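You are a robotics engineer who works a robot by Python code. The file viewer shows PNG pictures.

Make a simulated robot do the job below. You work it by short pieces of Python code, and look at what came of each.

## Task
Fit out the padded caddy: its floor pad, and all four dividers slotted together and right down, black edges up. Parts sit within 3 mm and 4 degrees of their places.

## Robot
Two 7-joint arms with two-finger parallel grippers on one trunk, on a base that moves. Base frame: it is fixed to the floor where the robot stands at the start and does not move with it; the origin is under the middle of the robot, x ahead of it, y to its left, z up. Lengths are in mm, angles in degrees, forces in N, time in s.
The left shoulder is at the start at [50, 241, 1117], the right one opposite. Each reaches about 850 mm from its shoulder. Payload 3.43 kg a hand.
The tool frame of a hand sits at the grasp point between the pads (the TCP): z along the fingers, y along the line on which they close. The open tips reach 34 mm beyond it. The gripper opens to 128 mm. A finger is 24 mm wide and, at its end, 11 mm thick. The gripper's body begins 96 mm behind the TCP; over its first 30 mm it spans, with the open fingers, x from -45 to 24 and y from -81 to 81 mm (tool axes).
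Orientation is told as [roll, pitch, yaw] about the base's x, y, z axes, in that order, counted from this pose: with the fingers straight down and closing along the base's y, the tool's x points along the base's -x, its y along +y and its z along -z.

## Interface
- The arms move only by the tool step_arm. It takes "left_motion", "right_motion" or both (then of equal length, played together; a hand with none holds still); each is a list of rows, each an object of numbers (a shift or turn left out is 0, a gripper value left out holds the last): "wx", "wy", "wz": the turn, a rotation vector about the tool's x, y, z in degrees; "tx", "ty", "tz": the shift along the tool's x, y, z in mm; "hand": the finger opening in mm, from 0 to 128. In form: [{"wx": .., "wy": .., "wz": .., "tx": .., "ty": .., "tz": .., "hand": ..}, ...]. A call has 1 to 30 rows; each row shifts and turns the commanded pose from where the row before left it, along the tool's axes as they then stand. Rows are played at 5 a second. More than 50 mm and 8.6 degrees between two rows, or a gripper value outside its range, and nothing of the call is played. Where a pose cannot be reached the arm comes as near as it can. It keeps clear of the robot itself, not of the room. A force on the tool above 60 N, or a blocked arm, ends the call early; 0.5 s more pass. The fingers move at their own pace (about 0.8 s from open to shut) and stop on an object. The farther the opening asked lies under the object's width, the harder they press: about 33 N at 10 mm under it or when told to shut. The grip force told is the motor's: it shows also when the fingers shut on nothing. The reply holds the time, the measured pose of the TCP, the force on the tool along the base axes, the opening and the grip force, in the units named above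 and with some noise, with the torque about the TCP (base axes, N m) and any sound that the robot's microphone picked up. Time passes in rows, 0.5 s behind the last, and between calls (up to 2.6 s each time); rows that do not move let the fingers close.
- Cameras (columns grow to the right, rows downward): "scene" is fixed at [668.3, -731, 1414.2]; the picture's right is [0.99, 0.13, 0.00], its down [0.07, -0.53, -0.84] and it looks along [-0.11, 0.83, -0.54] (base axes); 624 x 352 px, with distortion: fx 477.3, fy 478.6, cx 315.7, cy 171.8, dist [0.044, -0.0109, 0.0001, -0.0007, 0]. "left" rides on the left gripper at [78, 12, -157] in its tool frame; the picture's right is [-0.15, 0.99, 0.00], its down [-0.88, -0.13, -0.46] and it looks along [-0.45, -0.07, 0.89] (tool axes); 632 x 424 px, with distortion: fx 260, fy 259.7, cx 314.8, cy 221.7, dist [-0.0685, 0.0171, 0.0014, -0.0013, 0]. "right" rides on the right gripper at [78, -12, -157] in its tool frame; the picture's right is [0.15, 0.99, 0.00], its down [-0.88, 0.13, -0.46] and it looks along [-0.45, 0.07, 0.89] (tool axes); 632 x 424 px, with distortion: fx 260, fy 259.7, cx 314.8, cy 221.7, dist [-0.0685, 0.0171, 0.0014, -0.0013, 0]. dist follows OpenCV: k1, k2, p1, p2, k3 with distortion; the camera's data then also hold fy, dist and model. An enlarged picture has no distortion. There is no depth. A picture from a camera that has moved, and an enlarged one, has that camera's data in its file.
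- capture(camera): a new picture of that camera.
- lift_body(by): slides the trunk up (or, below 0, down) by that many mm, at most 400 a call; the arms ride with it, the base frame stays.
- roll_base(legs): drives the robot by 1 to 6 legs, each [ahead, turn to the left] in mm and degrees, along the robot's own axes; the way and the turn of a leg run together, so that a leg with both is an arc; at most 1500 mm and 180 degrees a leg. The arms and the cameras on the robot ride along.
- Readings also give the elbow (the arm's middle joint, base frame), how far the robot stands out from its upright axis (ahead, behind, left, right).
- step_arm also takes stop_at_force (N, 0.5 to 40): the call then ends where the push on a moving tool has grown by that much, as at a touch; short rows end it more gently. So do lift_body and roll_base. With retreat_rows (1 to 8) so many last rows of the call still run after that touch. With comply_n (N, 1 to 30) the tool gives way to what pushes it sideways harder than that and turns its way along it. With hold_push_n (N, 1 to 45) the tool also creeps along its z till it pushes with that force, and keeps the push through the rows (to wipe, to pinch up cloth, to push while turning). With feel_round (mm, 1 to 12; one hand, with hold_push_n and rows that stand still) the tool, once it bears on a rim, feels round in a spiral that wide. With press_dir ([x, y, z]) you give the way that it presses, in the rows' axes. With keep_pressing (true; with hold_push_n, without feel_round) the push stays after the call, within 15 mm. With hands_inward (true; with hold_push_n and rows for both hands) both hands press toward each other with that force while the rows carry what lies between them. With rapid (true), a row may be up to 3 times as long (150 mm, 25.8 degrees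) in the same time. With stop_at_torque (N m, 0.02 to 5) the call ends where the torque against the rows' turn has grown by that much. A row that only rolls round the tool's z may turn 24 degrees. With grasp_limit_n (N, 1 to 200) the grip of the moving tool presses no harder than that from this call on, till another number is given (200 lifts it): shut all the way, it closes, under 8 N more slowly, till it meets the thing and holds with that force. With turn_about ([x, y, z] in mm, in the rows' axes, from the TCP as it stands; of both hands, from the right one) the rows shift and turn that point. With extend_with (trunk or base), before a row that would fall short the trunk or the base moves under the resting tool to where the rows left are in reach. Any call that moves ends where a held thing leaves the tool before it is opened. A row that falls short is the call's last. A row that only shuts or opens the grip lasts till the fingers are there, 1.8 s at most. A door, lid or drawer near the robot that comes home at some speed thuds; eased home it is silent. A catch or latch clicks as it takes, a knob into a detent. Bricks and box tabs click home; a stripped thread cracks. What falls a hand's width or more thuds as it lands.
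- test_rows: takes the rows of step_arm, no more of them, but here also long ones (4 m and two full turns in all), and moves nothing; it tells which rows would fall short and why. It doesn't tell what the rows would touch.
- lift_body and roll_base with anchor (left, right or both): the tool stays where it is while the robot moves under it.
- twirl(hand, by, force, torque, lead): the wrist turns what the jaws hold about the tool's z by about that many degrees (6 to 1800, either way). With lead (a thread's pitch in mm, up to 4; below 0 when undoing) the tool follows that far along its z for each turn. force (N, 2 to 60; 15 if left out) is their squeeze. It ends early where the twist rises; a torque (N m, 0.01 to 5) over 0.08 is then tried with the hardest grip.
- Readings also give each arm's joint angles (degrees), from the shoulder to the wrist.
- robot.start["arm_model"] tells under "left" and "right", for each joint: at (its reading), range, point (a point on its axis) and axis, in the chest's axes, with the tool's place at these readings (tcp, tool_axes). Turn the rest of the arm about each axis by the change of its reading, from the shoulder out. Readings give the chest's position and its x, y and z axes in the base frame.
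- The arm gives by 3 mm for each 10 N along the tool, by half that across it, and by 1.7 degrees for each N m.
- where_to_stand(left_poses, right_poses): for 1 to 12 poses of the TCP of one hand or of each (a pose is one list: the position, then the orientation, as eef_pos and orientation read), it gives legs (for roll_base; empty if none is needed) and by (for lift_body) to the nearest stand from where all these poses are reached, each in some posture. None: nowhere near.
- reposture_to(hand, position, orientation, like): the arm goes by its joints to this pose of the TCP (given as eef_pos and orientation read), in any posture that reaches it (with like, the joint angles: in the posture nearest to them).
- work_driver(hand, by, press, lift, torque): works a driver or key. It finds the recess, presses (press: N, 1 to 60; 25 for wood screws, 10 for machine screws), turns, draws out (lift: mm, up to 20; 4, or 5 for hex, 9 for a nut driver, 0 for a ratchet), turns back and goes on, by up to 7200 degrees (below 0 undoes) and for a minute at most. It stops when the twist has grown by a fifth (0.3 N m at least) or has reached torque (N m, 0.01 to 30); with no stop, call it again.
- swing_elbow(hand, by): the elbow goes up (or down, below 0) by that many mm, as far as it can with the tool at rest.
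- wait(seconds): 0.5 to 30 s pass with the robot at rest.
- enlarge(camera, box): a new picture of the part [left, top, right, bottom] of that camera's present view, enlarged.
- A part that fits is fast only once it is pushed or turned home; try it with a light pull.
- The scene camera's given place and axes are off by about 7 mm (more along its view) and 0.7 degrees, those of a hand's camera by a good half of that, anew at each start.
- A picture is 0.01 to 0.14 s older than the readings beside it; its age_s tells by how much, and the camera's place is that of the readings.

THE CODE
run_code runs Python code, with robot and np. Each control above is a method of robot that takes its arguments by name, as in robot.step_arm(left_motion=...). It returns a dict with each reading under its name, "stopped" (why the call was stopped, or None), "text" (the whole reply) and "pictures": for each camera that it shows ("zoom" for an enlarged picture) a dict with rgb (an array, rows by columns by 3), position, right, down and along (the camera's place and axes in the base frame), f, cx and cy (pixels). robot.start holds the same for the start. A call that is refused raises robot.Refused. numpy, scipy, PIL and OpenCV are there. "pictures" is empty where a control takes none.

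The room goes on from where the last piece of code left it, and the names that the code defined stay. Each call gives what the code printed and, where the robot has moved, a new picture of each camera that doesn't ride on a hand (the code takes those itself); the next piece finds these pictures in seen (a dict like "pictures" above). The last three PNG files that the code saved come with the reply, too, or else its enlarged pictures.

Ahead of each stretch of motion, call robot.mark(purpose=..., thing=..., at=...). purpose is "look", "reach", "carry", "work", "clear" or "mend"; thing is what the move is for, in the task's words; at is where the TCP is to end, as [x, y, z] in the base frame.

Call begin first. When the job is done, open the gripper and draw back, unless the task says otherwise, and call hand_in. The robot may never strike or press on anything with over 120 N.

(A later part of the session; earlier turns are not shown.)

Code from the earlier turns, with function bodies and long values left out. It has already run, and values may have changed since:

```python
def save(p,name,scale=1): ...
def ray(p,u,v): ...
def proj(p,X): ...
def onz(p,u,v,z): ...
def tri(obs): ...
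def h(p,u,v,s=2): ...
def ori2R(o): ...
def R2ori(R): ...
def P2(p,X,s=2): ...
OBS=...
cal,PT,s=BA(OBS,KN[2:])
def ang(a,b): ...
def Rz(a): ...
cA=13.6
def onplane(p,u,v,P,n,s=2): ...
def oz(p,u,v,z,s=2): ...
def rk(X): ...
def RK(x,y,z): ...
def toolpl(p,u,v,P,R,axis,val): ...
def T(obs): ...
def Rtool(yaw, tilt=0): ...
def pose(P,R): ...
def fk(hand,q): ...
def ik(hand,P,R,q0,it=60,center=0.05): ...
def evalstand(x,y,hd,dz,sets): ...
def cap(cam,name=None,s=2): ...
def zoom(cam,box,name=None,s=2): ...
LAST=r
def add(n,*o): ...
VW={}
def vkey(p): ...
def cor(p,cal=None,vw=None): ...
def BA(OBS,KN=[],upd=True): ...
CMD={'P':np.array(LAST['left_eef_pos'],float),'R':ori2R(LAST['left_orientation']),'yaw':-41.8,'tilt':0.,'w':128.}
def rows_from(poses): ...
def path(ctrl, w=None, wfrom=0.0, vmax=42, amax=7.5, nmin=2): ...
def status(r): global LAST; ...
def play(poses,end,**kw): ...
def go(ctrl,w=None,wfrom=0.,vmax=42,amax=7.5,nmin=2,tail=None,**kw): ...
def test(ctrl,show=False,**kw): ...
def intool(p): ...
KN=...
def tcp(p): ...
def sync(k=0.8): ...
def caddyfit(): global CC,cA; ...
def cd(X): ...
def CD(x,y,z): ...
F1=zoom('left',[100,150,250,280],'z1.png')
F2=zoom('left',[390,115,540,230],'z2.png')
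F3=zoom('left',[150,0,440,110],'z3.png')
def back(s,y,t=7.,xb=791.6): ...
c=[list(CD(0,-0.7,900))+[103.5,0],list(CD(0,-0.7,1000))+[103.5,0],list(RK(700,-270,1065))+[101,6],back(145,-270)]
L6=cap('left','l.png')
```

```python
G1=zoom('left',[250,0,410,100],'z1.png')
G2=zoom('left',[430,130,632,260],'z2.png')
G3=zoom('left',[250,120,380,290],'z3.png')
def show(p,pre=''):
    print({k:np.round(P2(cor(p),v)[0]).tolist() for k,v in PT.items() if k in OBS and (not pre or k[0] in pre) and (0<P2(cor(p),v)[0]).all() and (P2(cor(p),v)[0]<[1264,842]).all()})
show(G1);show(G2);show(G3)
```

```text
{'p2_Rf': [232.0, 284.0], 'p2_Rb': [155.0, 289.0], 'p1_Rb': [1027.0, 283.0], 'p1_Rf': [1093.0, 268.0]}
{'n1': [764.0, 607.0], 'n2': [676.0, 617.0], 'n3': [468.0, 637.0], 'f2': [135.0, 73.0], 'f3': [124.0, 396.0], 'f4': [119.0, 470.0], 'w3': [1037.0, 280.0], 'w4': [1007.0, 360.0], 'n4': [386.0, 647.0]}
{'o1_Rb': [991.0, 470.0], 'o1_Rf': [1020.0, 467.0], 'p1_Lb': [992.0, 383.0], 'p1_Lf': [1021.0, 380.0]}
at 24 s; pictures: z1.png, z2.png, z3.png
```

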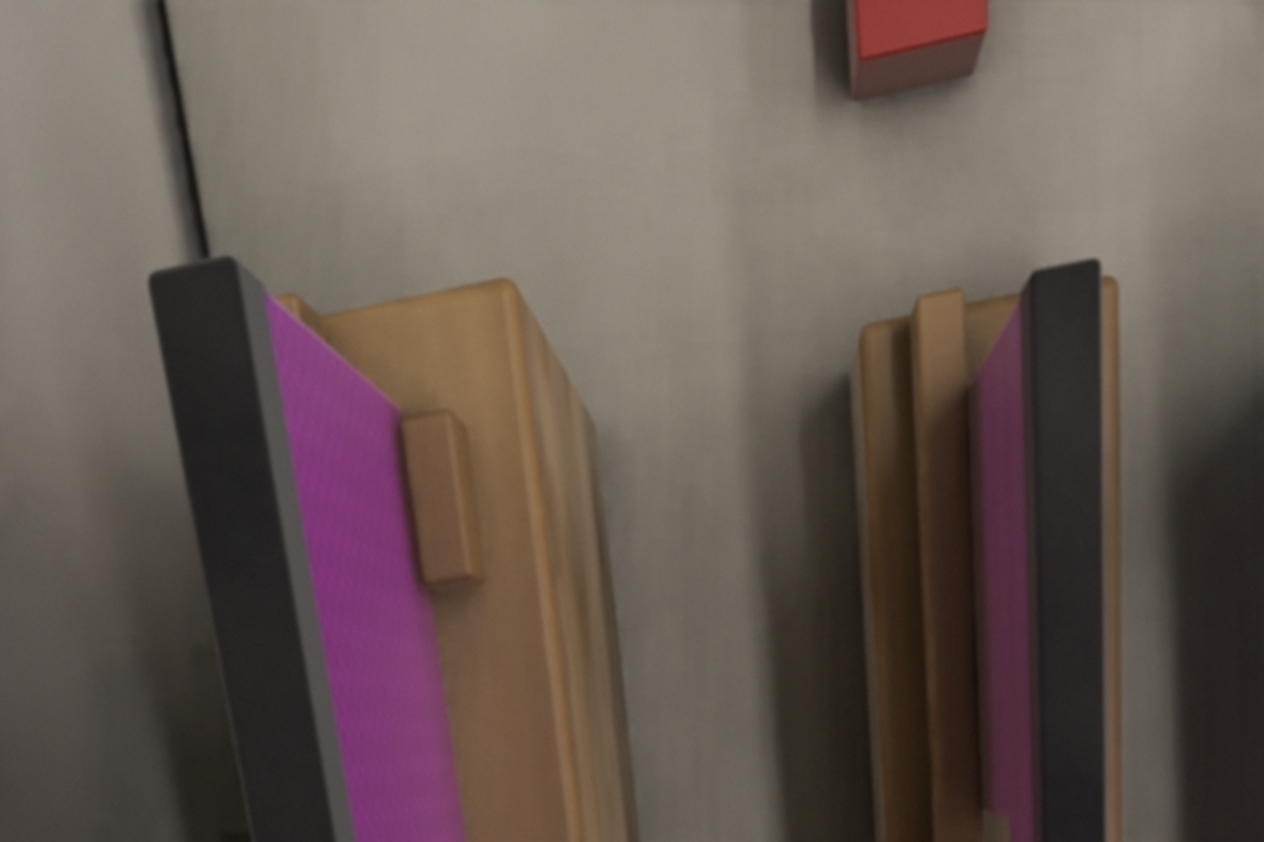

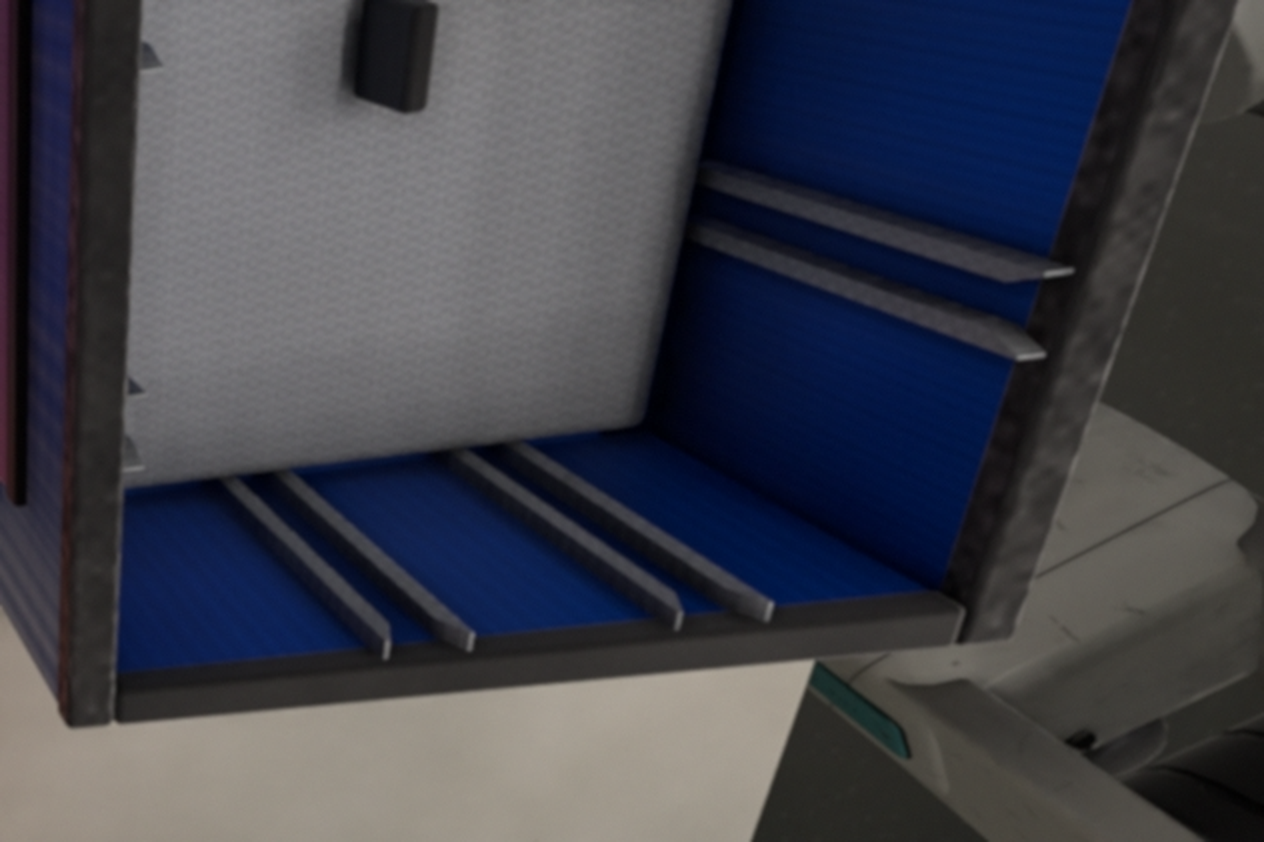

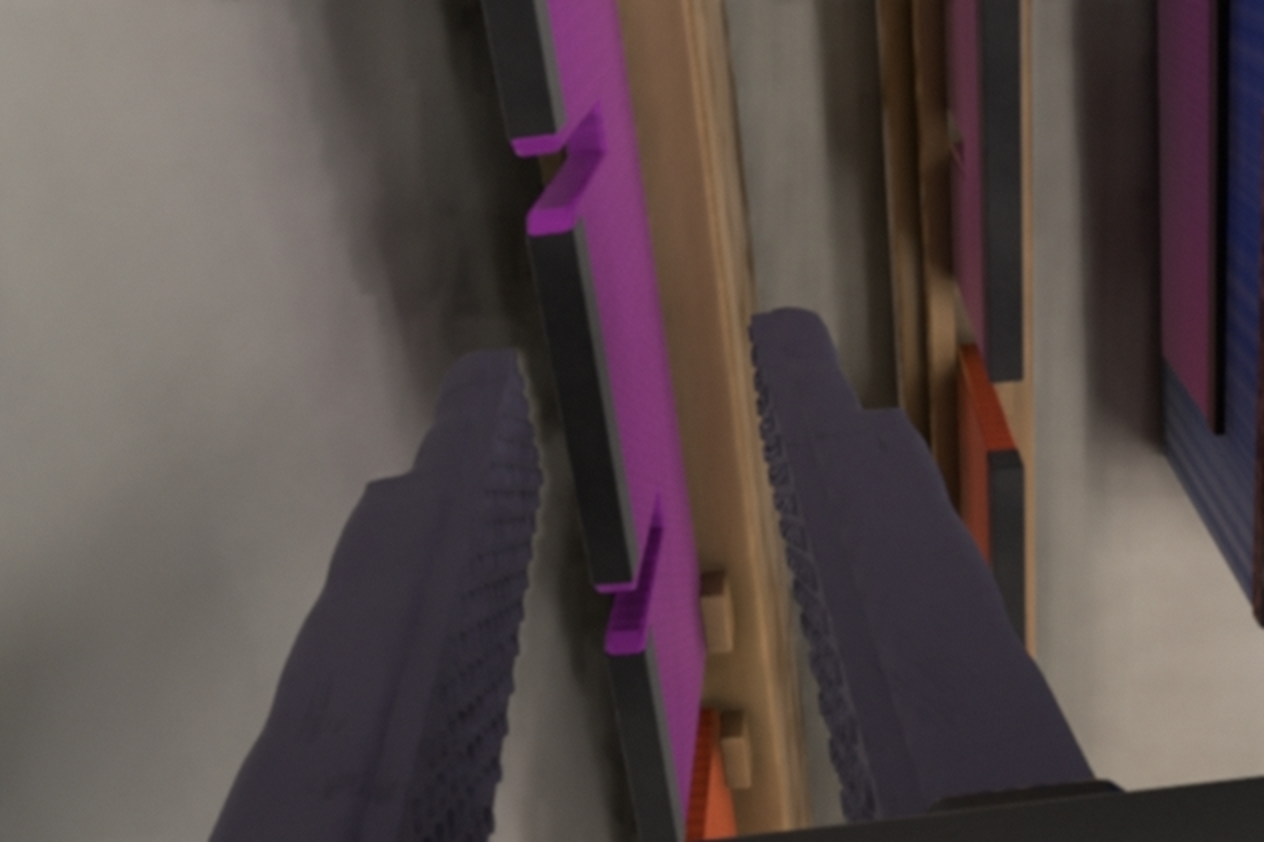

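```python
for n,p,u,v in [('p2_Rf',G1,233,256),('p2_Rb',G1,148,273),('p1_Rb',G1,1031,273),('p1_Rf',G1,1100,258),('n1',G2,769,604),('n2',G2,679,614),('n3',G2,471,635),('n4',G2,387,643),('w3',G2,1044,274),('w4',G2,1015,357),
 ('o1_Rb',G3,992,470),('o1_Rf',G3,1023,467),('p1_Lb',G3,992,383),('p1_Lf',G3,1023,380)]: add(n,h(p,u,v))
BA(OBS,KN);caddyfit()
for k in PT:
    if k[0] in 'po' and '_' in k: print(k,rk(PT[k]),T(OBS[k])[1])
print('view corr',VW[vkey(G1)].round(2).tolist())
print('slots top',[rk(oz(G3,u,v,993.5)) for u,v in [(510,141),(556,132),(528,238),(572,231),(594,586),(631,583),(607,656),(643,652)]])
print('pegs',[rk(oz(G1,u,v,915.5)) for u,v in [(402,418),(450,409),(422,585)]],[rk(oz(G3,u,v,915.5)) for u,v in [(702,597),(707,652),(721,732),(727,787)]],'table edge',rk(oz(G1,165,0,778)),rk(oz(G1,210,255,778)))
```

```text
{'left': [-2.06, 0.63, 0.74, 0.21, 0.09, -0.05], 'right': [-0.68, -6.69, -1.09, -0.04, -0.06, -0.04], 'scene': [6.85, 7.56, 10.64, 0.32, 0.18, -0.24]} rms 0.64 sd left [0.37, 0.4, 0.47, 0.1, 0.09, 0.08]
angle 13.49 centre [ 587.3 -162.6    0. ] w..f 164.389457318126 s..n 231.63571827369628
long ch [np.float64(-39.76348040708376), np.float64(18.226801702362877)] short ch [np.float64(-30.248377968317925), np.float64(55.07756362147697)]
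o1_Lb [708.5  37.2 908.2] [0.3, 0.3]
o1_Lf [701.4  37.9 907.9] [0.4, 0.4]
o1_Rb [ 708.9 -198.8  908.6] [0.4, 0.3, 0.2, 0.1, 0.3, 0.2]
o1_Rf [ 701.6 -198.8  908.6] [0.4, 0.2, 0.7, 0.7, 0.3]
p2_Lf [ 786.2 -152.6  994. ] [0.4, 0.2, 0.4]
p2_Lb [ 793.7 -152.1  993.8] [0.2, 0.2, 0.3]
p2_Rf [ 786.5 -388.9  994.4] [0.5, 0.2, 0.4]
p2_Rb [ 794.2 -389.   994.2] [0.1, 0.2, 0.2]
o2_Rf [ 785.6 -130.4  994.6] [0.1, 0.1]
o2_Rb [ 793.1 -129.3  994.1] [0.2, 0.2]
p1_Lb [ 708.6 -222.6  909.2] [0.7, 0.1, 0.5, 0.4, 0.4]
p1_Lf [ 701.5 -222.7  909.4] [0.5, 0.3, 0.3, 0.4]
p1_Rb [ 709.5 -388.9  908.7] [0.7, 0.9, 0.3, 0.0, 0.0]
p1_Rf [ 701.8 -389.   909.4] [0.3, 0.3, 0.3, 0.2]
view corr [0.03, -0.01, 0.64, -0.02, -0.01, 0.02]
slots top [array([ 794.3, -308.3,  993.5]), array([ 786.5, -308.8,  993.5]), array([ 794.3, -292.1,  993.5]), array([ 786.6, -292.5,  993.5]), array([ 794. , -223.2,  993.5]), array([ 786.7, -223.3,  993.5]), array([ 794. , -206.9,  993.5]), array([ 786.7, -207.3,  993.5])]
pegs [array([ 785.4, -386.1,  915.5]), array([ 779.3, -386. ,  915.5]), array([ 785.8, -368.4,  915.5])] [array([ 784.6, -171.2,  915.5]), array([ 785.4, -153.7,  915.5]), array([ 784.6, -126.6,  915.5]), array([ 785.1, -106.9,  915.5])] table edge [ 835.4 -469.4  778. ] [ 835.3 -434.2  778. ]
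at 24 s; pictures: none, as the robot has not moved
```

```python
sync(0.7)
r=go([back(100,-270.6,xb=791.3)],vmax=6,stop_at_force=5)
if r['stopped'] is None:
    status(robot.step_arm(left_motion=[{'hand':0}],grasp_limit_n=30))
L7=cap('left','l.png');print(rk(tcp(L7)[0]),R2ori(tcp(L7)[1]).round(2).tolist())
C7=zoom('scene',[400,70,600,330],'z2.png')
```

```text
settled [ 808.3 -122.3 1046.6] [-6.77, -0.21, 100.63] vs cmd [-2.1  0.8  0.7]
t 26.1 stop None | pos [ 816.5 -124.1 1001.9] rk [ 779.7 -272.2 1001.9] ori [-7.1, -0.1, 100.6] | err [ 0.9 -1.4  0.6] | F [-0.3, -0.4, 0.1] M [-0.03, 0.05, -0.01] w 36.0 g 0.0 | q [100.0, 42.3, -102.5, 54.3, -87.1, 86.6, -26.1] elb [ 600.4  -11.7 1234. ] chest z 1196.3
   >> ["left joints allow a turn about the tool's z of: [140.0, -200.0]"]
t 26.9 stop None | pos [ 816.9 -124.2 1002. ] rk [ 780.1 -272.4 1002. ] ori [-7.0, -0.1, 100.6] | err [ 1.3 -1.5  0.7] | F [0.8, -0.6, 0.2] M [-0.01, -0.03, -0.03] w 6.8 g 33.3 | q [100.0, 42.2, -102.4, 54.1, -87.0, 86.7, -26.3] elb [ 600.4  -11.7 1234. ] chest z 1196.3
   >> ["left joints allow a turn about the tool's z of: [140.0, -200.0]"]
[ 779.1 -270.2 1001.9] [-6.98, -0.09, 100.67]
at 27 s; pictures: scene, l.png, z2.png
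```

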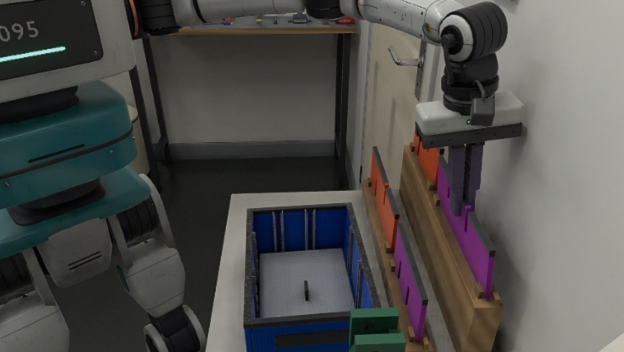

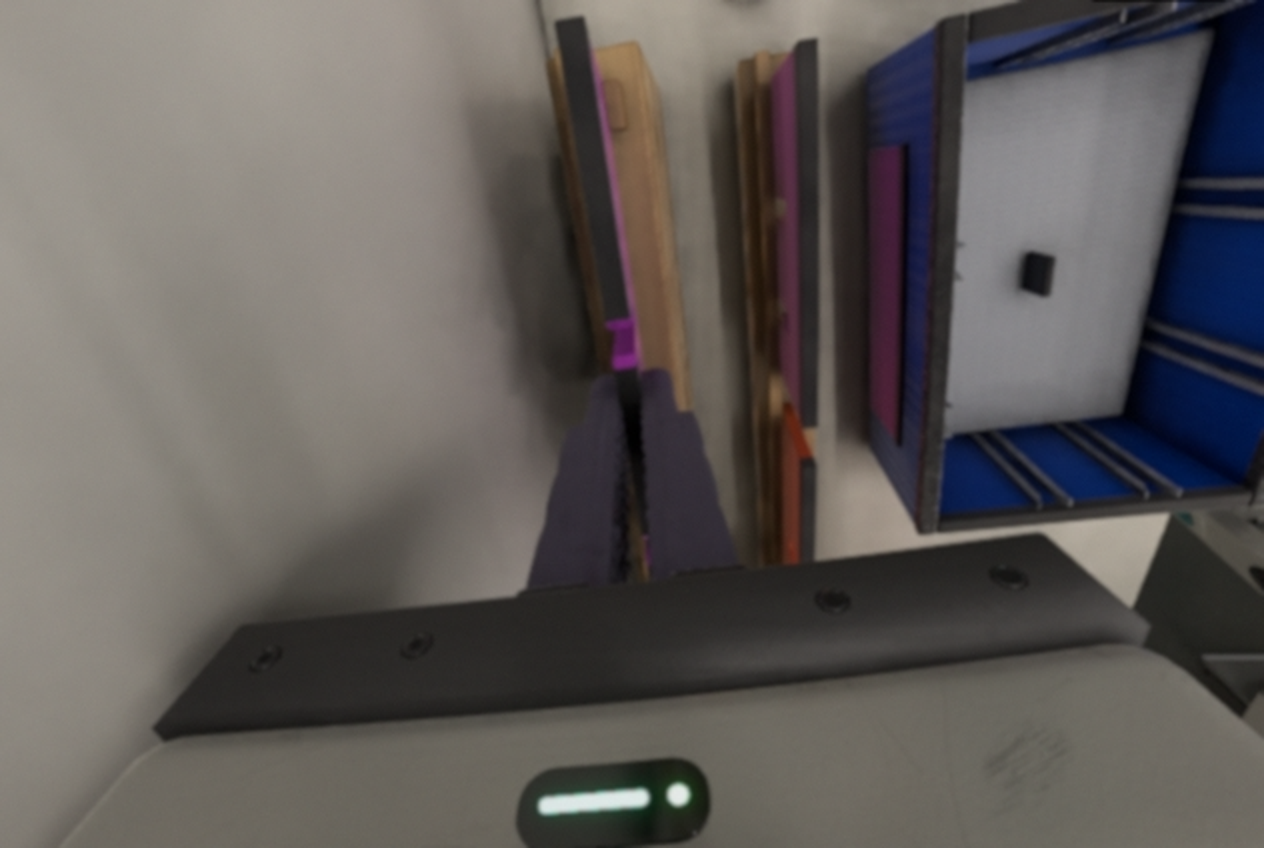

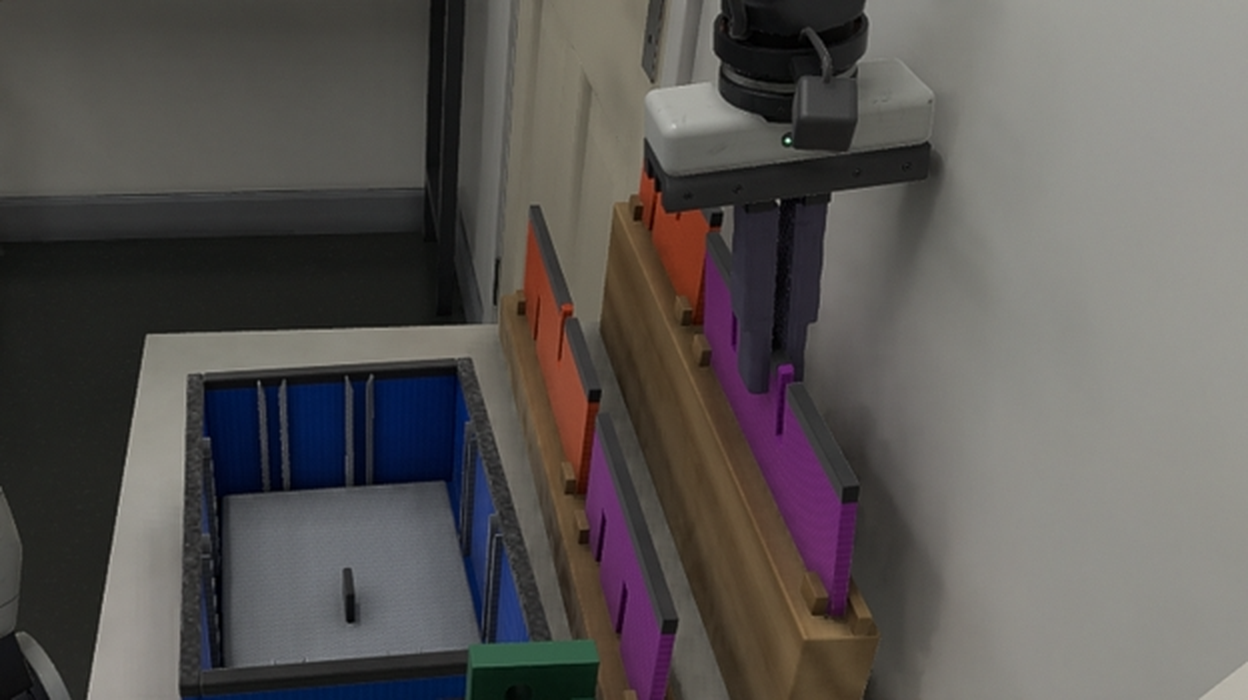

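```python
y=90+cA
c=[back(125,-270.6,xb=791.3),back(155,-270.6,xb=791.3),list(RK(640,-270,1058))+[102,2],list(CD(-39.8,0,1045))+[y,0],list(CD(-39.8,0,998))+[y,0]]
poses,end=path(c,vmax=36)
for P,R,w in poses: print(rk(P+R@[0,0,99]),end=' ')
robot.mark(purpose='carry',thing='long purple divider',at=[float(v) for v in CD(-39.8,0,891)])
go(c,vmax=36)
L8=cap('left','l.png');print(cd(tcp(L8)[0]),cd(LAST['left_eef_pos']),R2ori(tcp(L8)[1]).round(2).tolist())
H1=zoom('left',[230,0,390,100],'z1.png')
C8=zoom('scene',[215,130,345,335],'z2.png')
```

```text
[ 789.6 -270.6  915.6] [ 786.5 -270.6  940.8] [ 758.2 -270.5  955.6] [ 723.2 -270.3  958.1] [ 688.1 -270.2  958.3] [ 653.4 -270.1  957.5] [ 618.9 -270.   955.9] [ 584.9 -270.   953.4] [ 551.4 -269.9  948.4] [ 521.6 -269.9  933.4] [ 509.  -269.9  911.6] [ 507.6 -269.9  899. ] t 29.7 stop None | pos [ 549.5 -172.4  996.7] rk [ 508.4 -270.5  996.7] ori [-0.1, 0.1, 103.2] | err [ 0.9 -0.5 -1.3] | F [0.2, 0.3, -1.0] M [-0.02, 0.0, 0.01] w 6.8 g 33.3 | q [105.2, 46.6, -102.4, 107.8, -80.6, 85.8, 24.8] elb [ 604.    16.6 1253. ] chest z 1196.2
   >> ["left joints allow a turn about the tool's z of: [190.0, -150.0]"]
[-39.9  -0.4 997. ] [-39.   -0.7 996.7] [-0.08, -0.1, 103.29]
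at 30 s; pictures: scene, l.png, z1.png, z2.png
```

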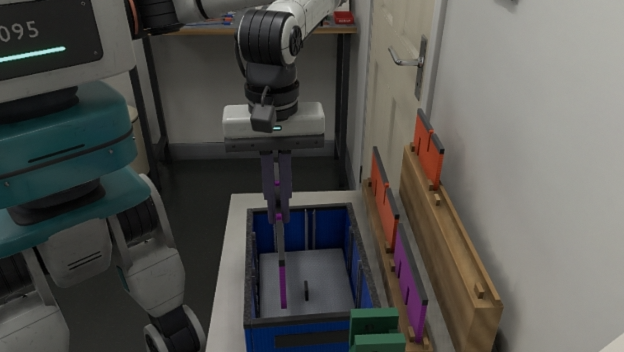

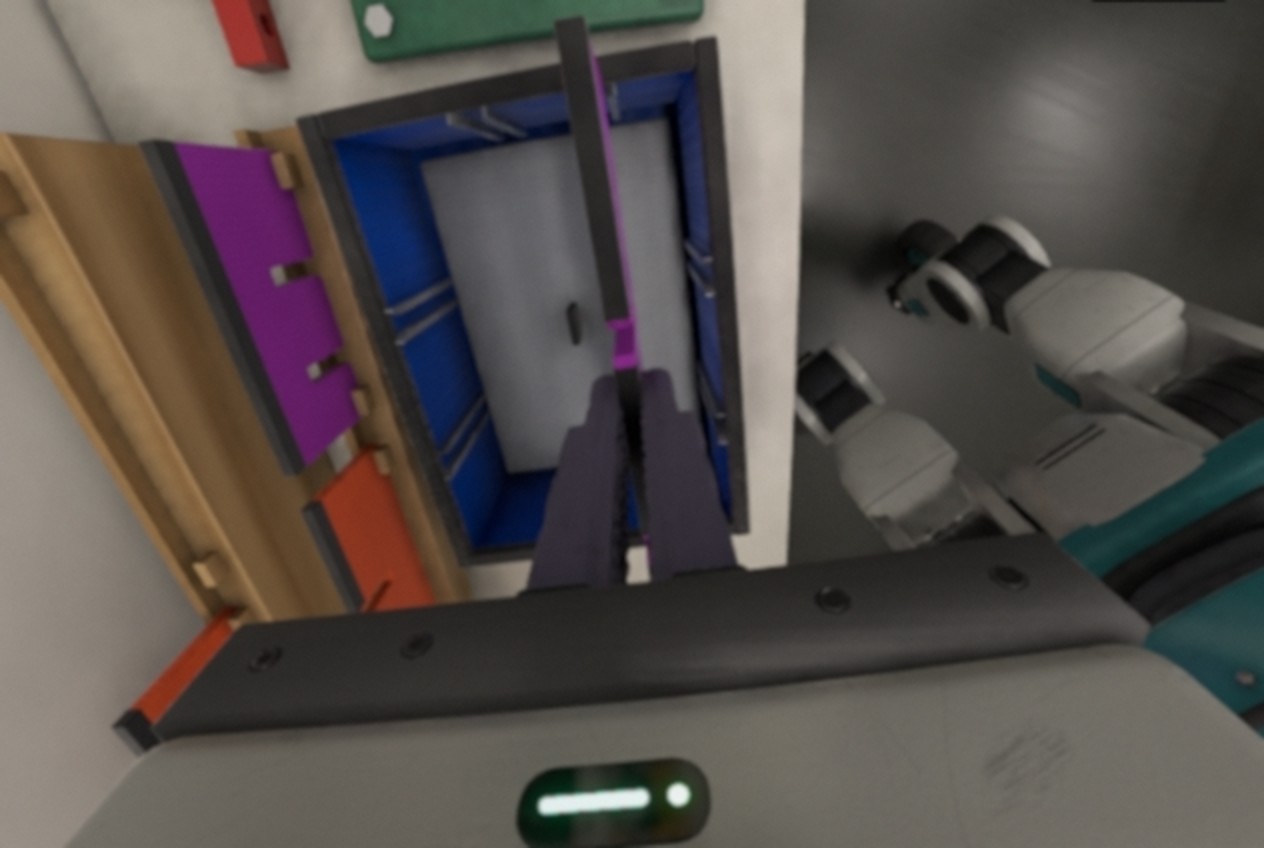

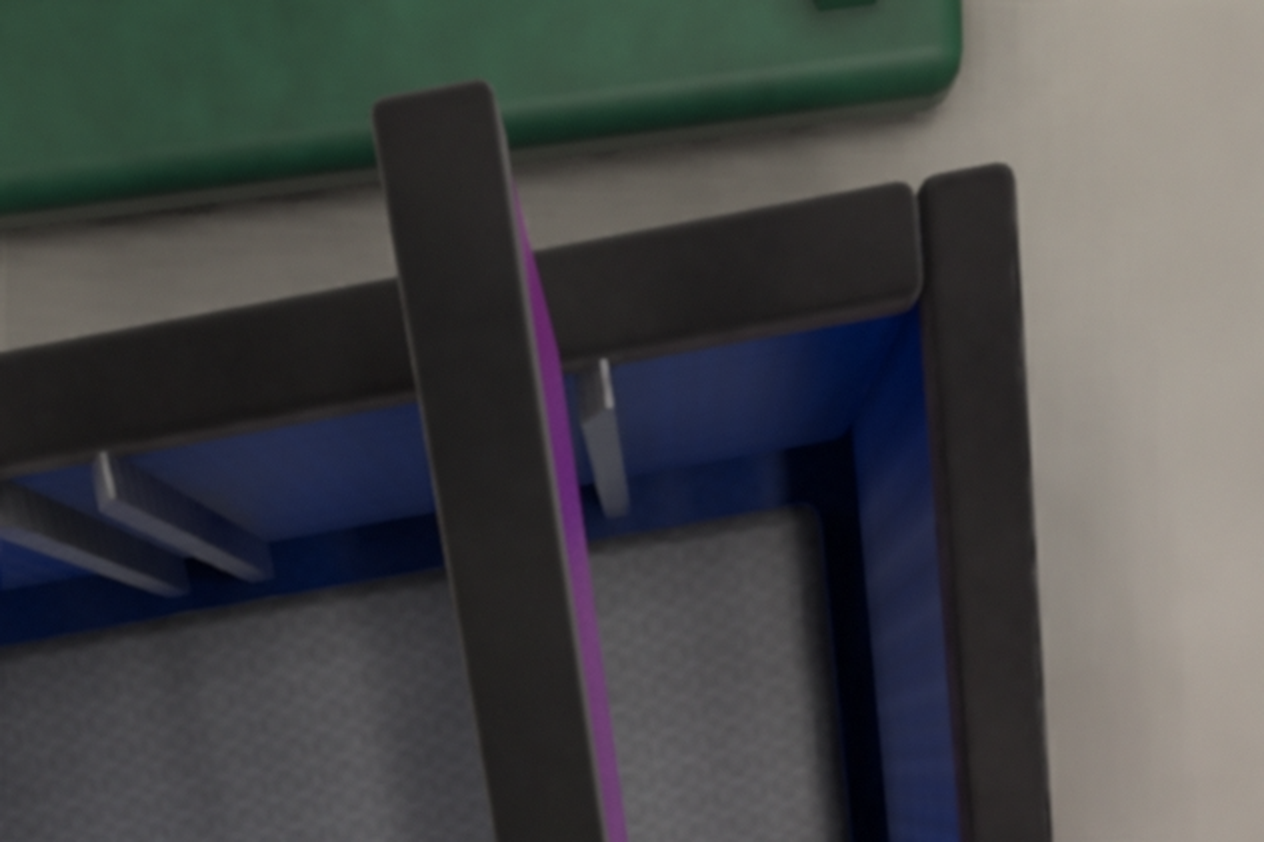

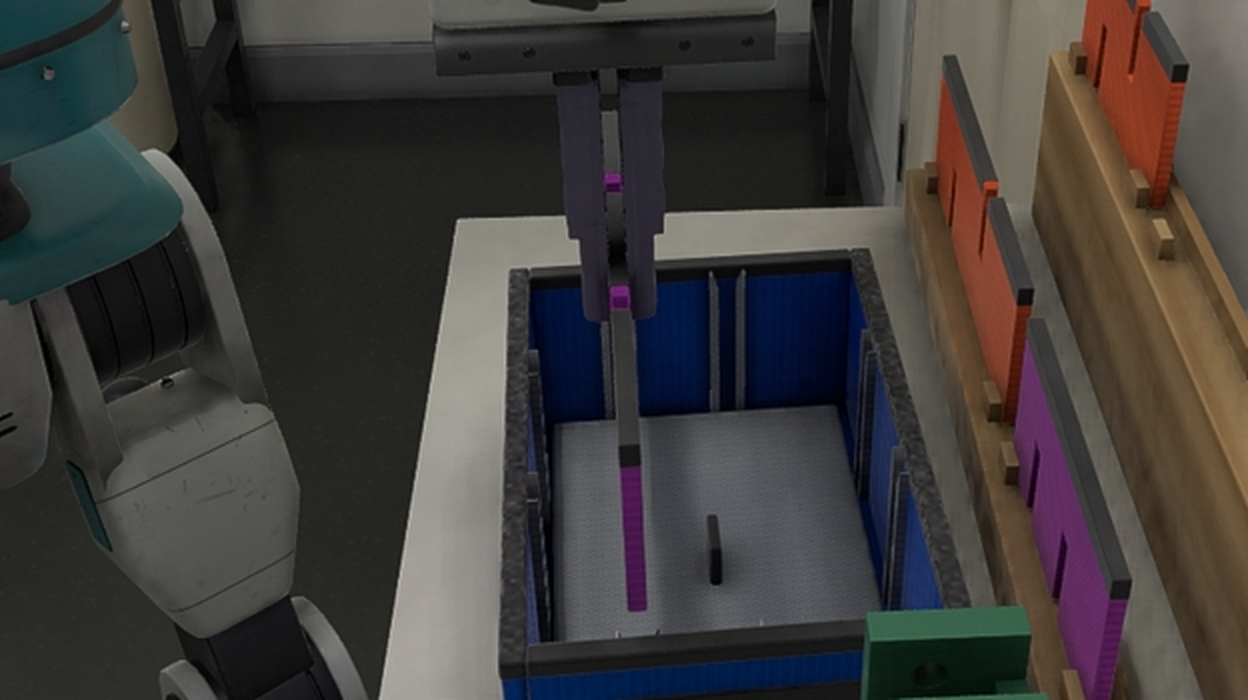

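```python
print('rails',[cd(oz(H1,u,v,887)) for u,v in [(604,360),(609,407),(103,453),(110,500)]])
for o in ([h(H1,372,103),h(C8,639,445)],[h(H1,490,80),h(C8,619,446)]):
    g=T(o); print(cd(g[0]),g[1])
ay=Rz(cA)[:,1];ax=Rz(cA)[:,0]
print('top',[cd(oz(H1,u,v,989)) for u,v in [(372,103),(490,80),(495,840),(606,840)]])
print('bottom',[cd(onplane(C8,u,v,CD(0,-118.5,0),ay)) for u,v in [(629,611),(647,610)]])
```

```text
rails [array([ -48.7, -119.7,  887. ]), array([ -48.5, -115.3,  887. ]), array([   9.4, -119.6,  887. ]), array([   9.9, -115. ,  887. ])]
[ -36.5 -119.6  989.6] [0.0, 0.0]
[ -44.1 -119.6  989.7] [0.3, 0.3]
top [array([ -36.4, -119.8,  989. ]), array([ -44.3, -119.8,  989. ]), array([-36.2, -75.3, 989. ]), array([-44.5, -74. , 989. ])]
bottom [array([ -43. , -118.5,  901.9]), array([ -35.9, -118.5,  901.7])]
at 30 s; pictures: none, as the robot has not moved
```

```python
def insert(dx,dy,dyaw,zend,f=6,z1=3,z2=7):
    c0=cd(CMD['P']); y=CMD['yaw']+dyaw
    x1,y1=c0[0]+dx,c0[1]+dy
    return go([list(CD(x1,y1,c0[2]-z1))+[y,0],list(CD(x1,y1,c0[2]-z2))+[y,0],list(CD(x1,y1,zend))+[y,0]],vmax=4.9,stop_at_force=f)
r=insert(0.2,1.5,0.1,886)
L9=cap('left','l.png');print(cd(tcp(L9)[0]),cd(LAST['left_eef_pos']),R2ori(tcp(L9)[1]).round(2).tolist())
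C9=zoom('scene',[225,180,400,345],'z2.png')
```

```text
t 35.1 stop stopped in row 25 (left hand): the force on the tool changed by as much as was asked; the commanded pose now lies on the row's line, as far along as the tool got | pos [ 550.4 -170.4  892.4] rk [ 509.7 -268.7  892.4] ori [-0.3, -0.1, 103.3] | err [0. 0. 0.] | F [-0.7, 0.8, 1.1] M [0.03, 0.05, 0.04] w 6.8 g 33.6 | q [94.9, 45.4, -108.7, 106.8, -91.2, 74.6, 26.2] elb [ 601.8    2.3 1208. ] chest z 1196.4
   >> ["left joints allow a turn about the tool's z of: [190.0, -140.0]", "stopped in row 25 (left hand): the force on the tool changed by as much as was asked; the commanded pose now lies on the row's line, as far along as the tool got"]
[-39.4   0.8 892.8] [-37.7   1.  892.4] [-0.09, -0.03, 103.37]
at 35 s; pictures: scene, l.png, z2.png
```

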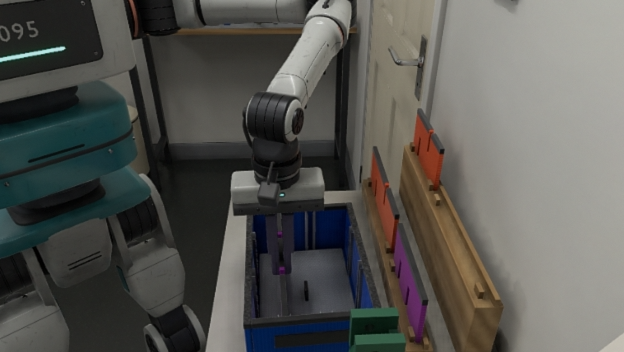

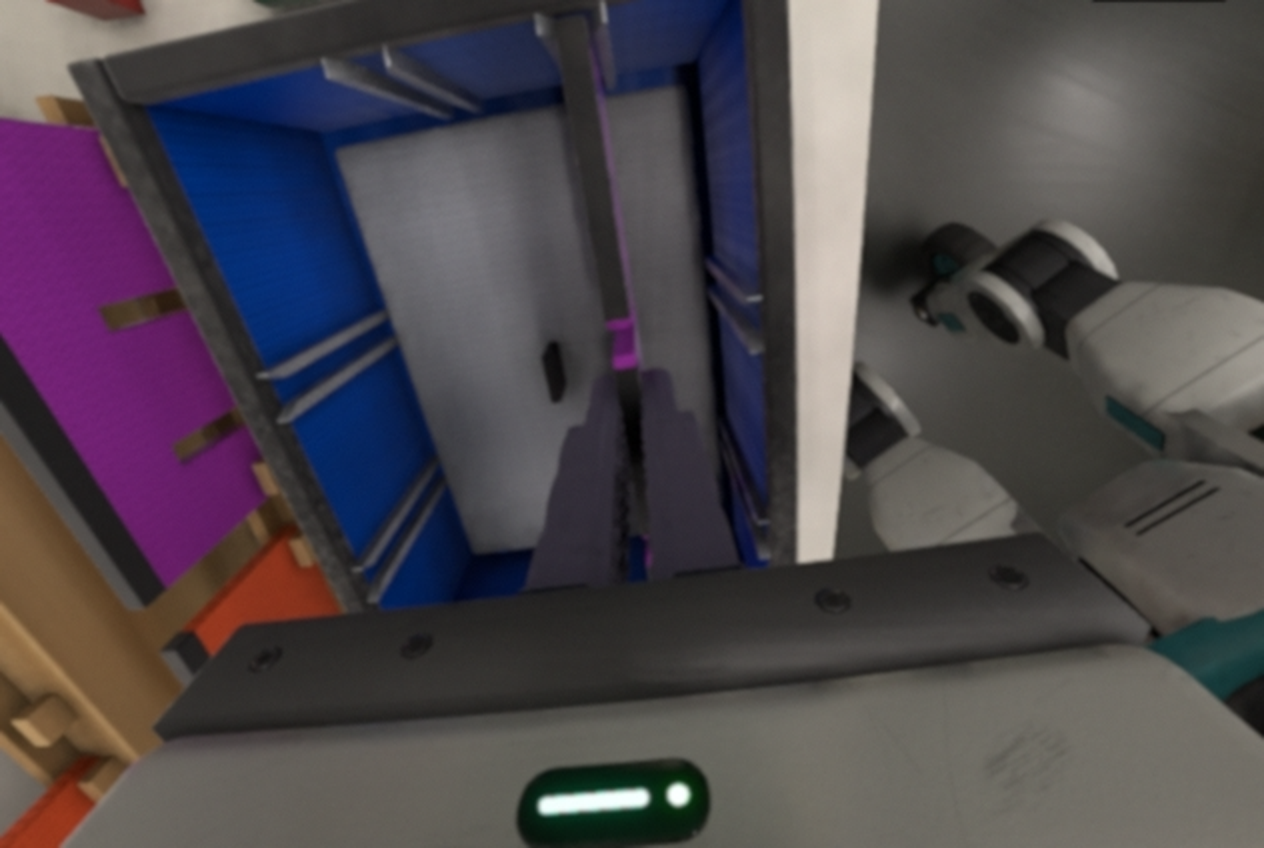

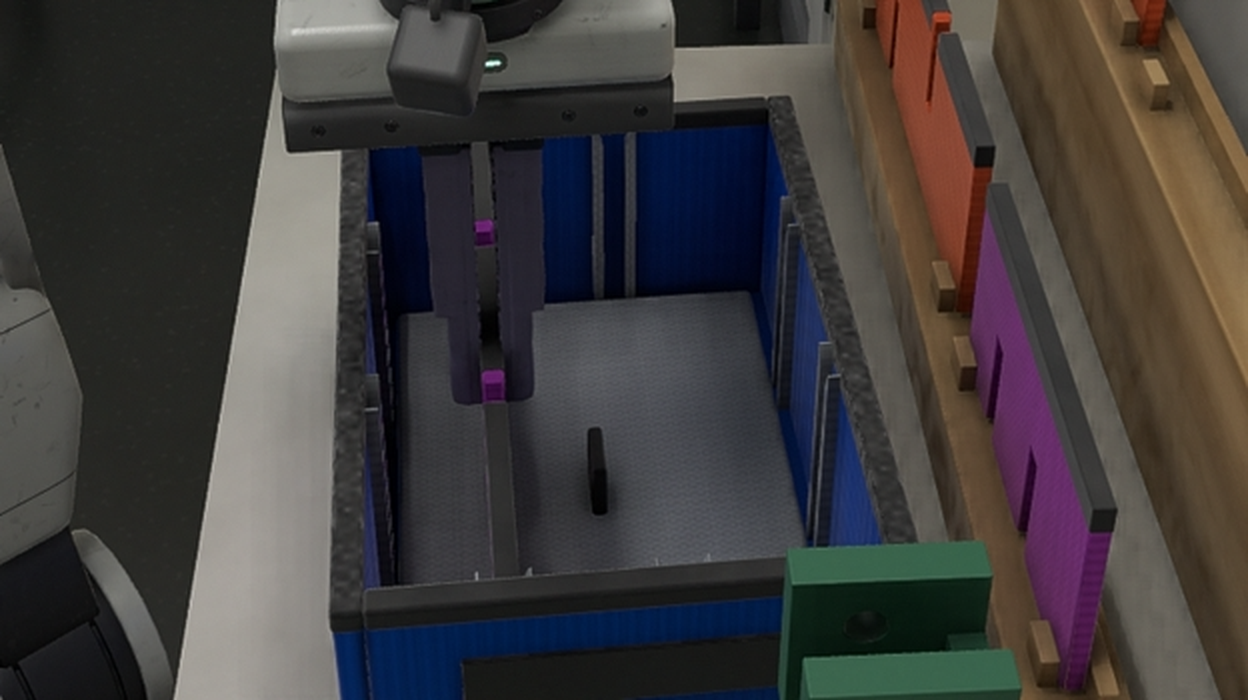

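```python
I1=zoom('left',[230,0,390,100],'z1.png')
I2=zoom('left',[270,110,420,210],'z2.png')
```

```text
at 35 s; pictures: z1.png, z2.png
```

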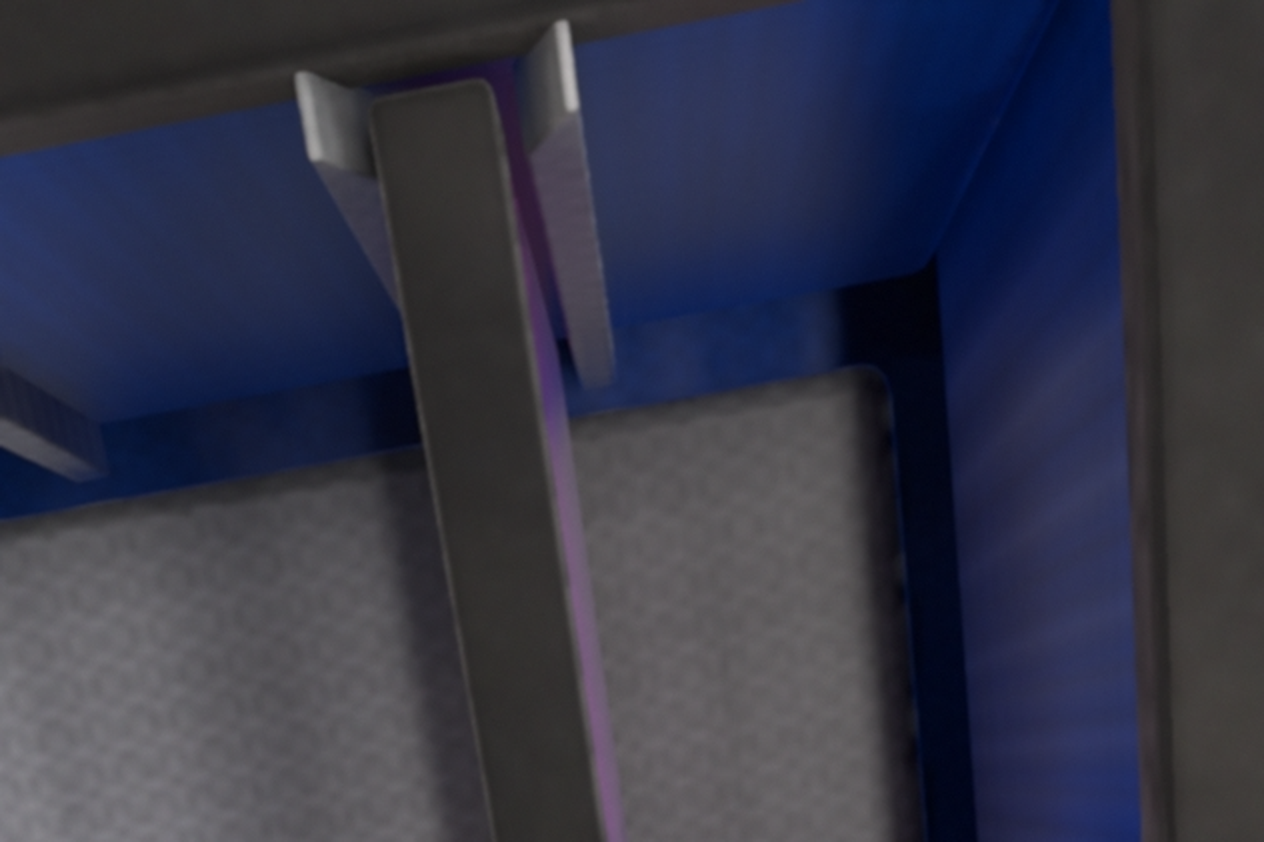

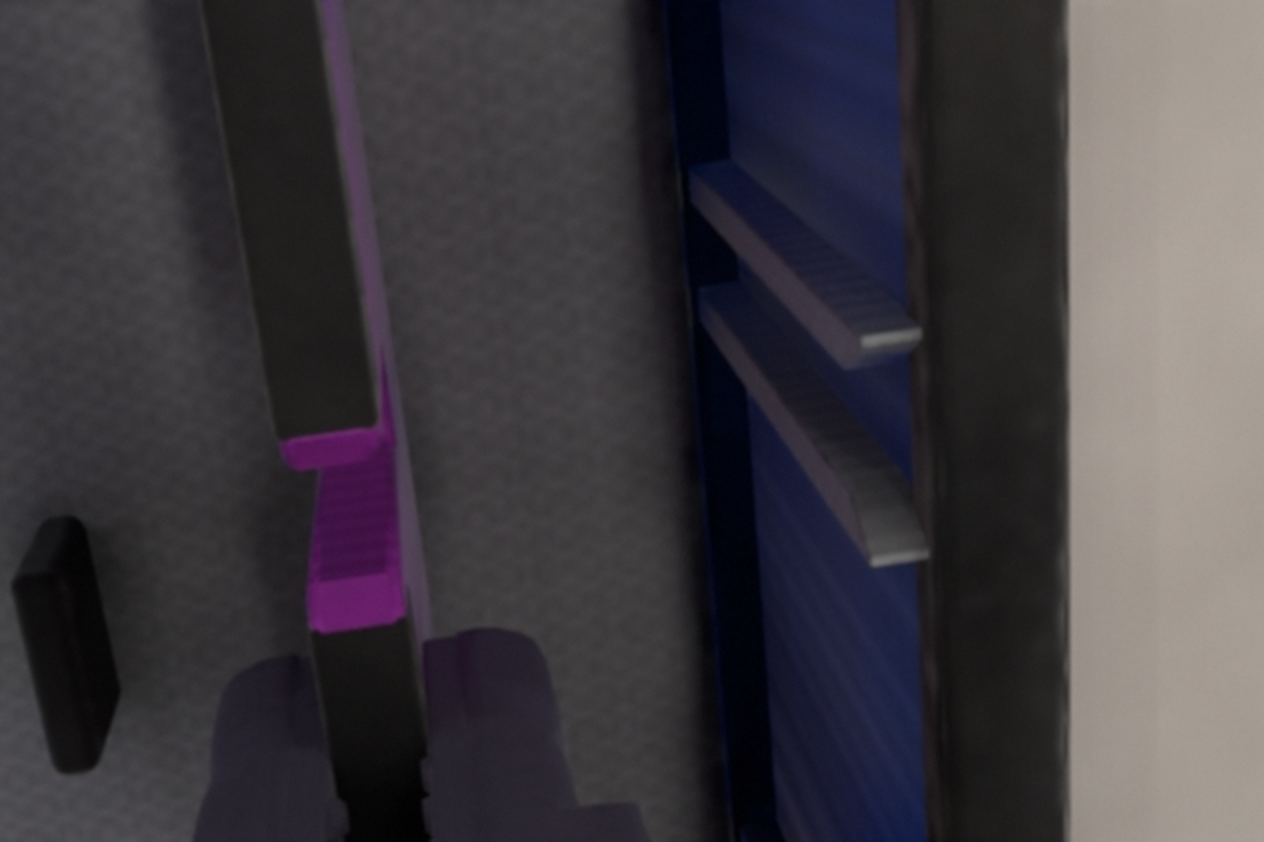

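```python
print('slot',[cd(oz(I2,u,v,885.3)) for u,v in [(328,433),(360,629)]],'rails',[cd(oz(I2,u,v,887)) for u,v in [(861,343),(872,561)]])
print('end',[cd(oz(I1,u,v,885.3)) for u,v in [(370,100),(490,78)]],'rails',[cd(oz(I1,u,v,887)) for u,v in [(303,73),(317,161),(561,20),(572,110)]])
sync(0.5)
c0=cd(CMD['P'])
c=[list(CD(c0[0],c0[1],930))+[103.4,0],list(CD(c0[0],c0[1],1000))+[103.4,0],list(RK(680,-60,1070))+[101,6],back(145,-36,xb=791.3)]
test(c,True)
```

```text
slot [array([-39.7, -38.1, 885.3]), array([-39.7, -22. , 885.3])] rails [array([-80.4, -39.3, 887. ]), array([-80.5, -22.2, 887. ])]
end [array([ -35.6, -118.7,  885.3]), array([ -43.7, -118.6,  885.3])] rails [array([ -31.8, -120.3,  887. ]), array([ -31.6, -115.7,  887. ]), array([ -48.8, -120.4,  887. ]), array([ -48.7, -115.8,  887. ])]
settled [ 548.8 -171.1  892.8] [-0.09, -0.03, 103.37] vs cmd [-1.6 -0.7  0.4]
   [ 508.8 -268.9  908.1] [  0.    0.  103.5] None
   [ 508.8 -268.9  939.3] [  0.    0.  103.4] None
   [ 512.  -265.   978.6] [ -0.1   0.  103.4] None
   [ 532.7 -239.8 1002. ] [ -0.8   0.  103.1] None
   [ 556.4 -210.8 1017.2] [ -1.7   0.1 102.7] None
   [ 580.9 -181.  1029.2] [ -2.5   0.1 102.4] None
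   [ 605.9 -150.8 1039.4] [ -3.4   0.1 102. ] None
   [ 632.9 -121.9 1047.7] [ -4.2   0.1 101.7] None
   [ 662.6  -95.  1053.3] [ -5.    0.1 101.4] None
   [ 695.2  -71.1 1055.7] [ -5.8   0.1 101.1] None
   [ 730.5  -51.5 1053.9] [ -6.4   0.  100.9] None
   [ 759.1  -40.2 1049.3] [ -6.8   0.  100.7] None
   [ 773.6  -36.  1045.9] [ -7.    0.  100.6] None
13 every row is in reach
at 35 s; pictures: scene
```

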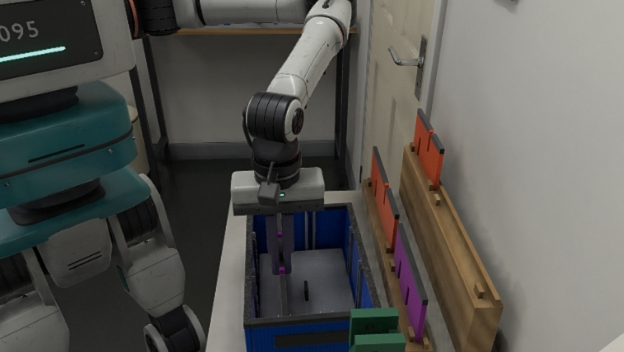

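```python
robot.mark(purpose='clear',thing='long purple divider',at=[float(v) for v in CMD['P']])
status(robot.step_arm(left_motion=[{'hand':36}]))
robot.mark(purpose='reach',thing='short orange divider',at=[float(v) for v in back(100,-36)[:3]])
go(c)
L10=cap('left','l.png');print(rk(tcp(L10)[0]),R2ori(tcp(L10)[1]).round(2).tolist())
J1=zoom('left',[240,40,400,170],'z1.png')
J2=zoom('left',[240,150,400,300],'z2.png')
show(J1);show(J2)
```

```text
t 35.9 stop None | pos [ 548.9 -172.7  892.1] rk [ 507.8 -270.7  892.1] ori [-0.3, -0.1, 103.3] | err [-0.7 -2.  -0.5] | F [-0.5, 0.4, 0.6] M [0.01, 0.0, 0.0] w 36.0 g 0.1 | q [94.9, 45.3, -108.7, 106.7, -91.2, 74.6, 26.3] elb [ 603.7    3.5 1212.7] chest z 1196.4
   >> ["left joints allow a turn about the tool's z of: [190.0, -140.0]"]
t 39.0 stop None | pos [ 766.1  106.6 1042.5] rk [ 772.6  -36.1 1042.5] ori [-6.9, 0.2, 101.1] | err [-0.9 -0.3 -3.4] | F [0.2, -0.2, 0.1] M [0.04, 0.02, 0.0] w 36.0 g 0.1 | q [109.5, 83.4, -97.0, 89.1, -93.6, 98.7, -32.4] elb [ 572.4  205.4 1212.1] chest z 1196.0
   >> ["left joints allow a turn about the tool's z of: [140.0, -200.0]"]
[ 771.   -34.1 1044.3] [-6.61, 0.16, 101.02]
{'o2_Rf': [418.0, 193.0], 'o2_Rb': [356.0, 216.0]}
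{'o1_Lb': [1005.0, 377.0], 'o1_Lf': [1039.0, 377.0], 'rack1top': [1051.0, 261.0], 'rack1bot': [1025.0, 212.0], 'rack2bot': [740.0, 239.0]}
at 39 s; pictures: scene, l.png, z1.png, z2.png
```

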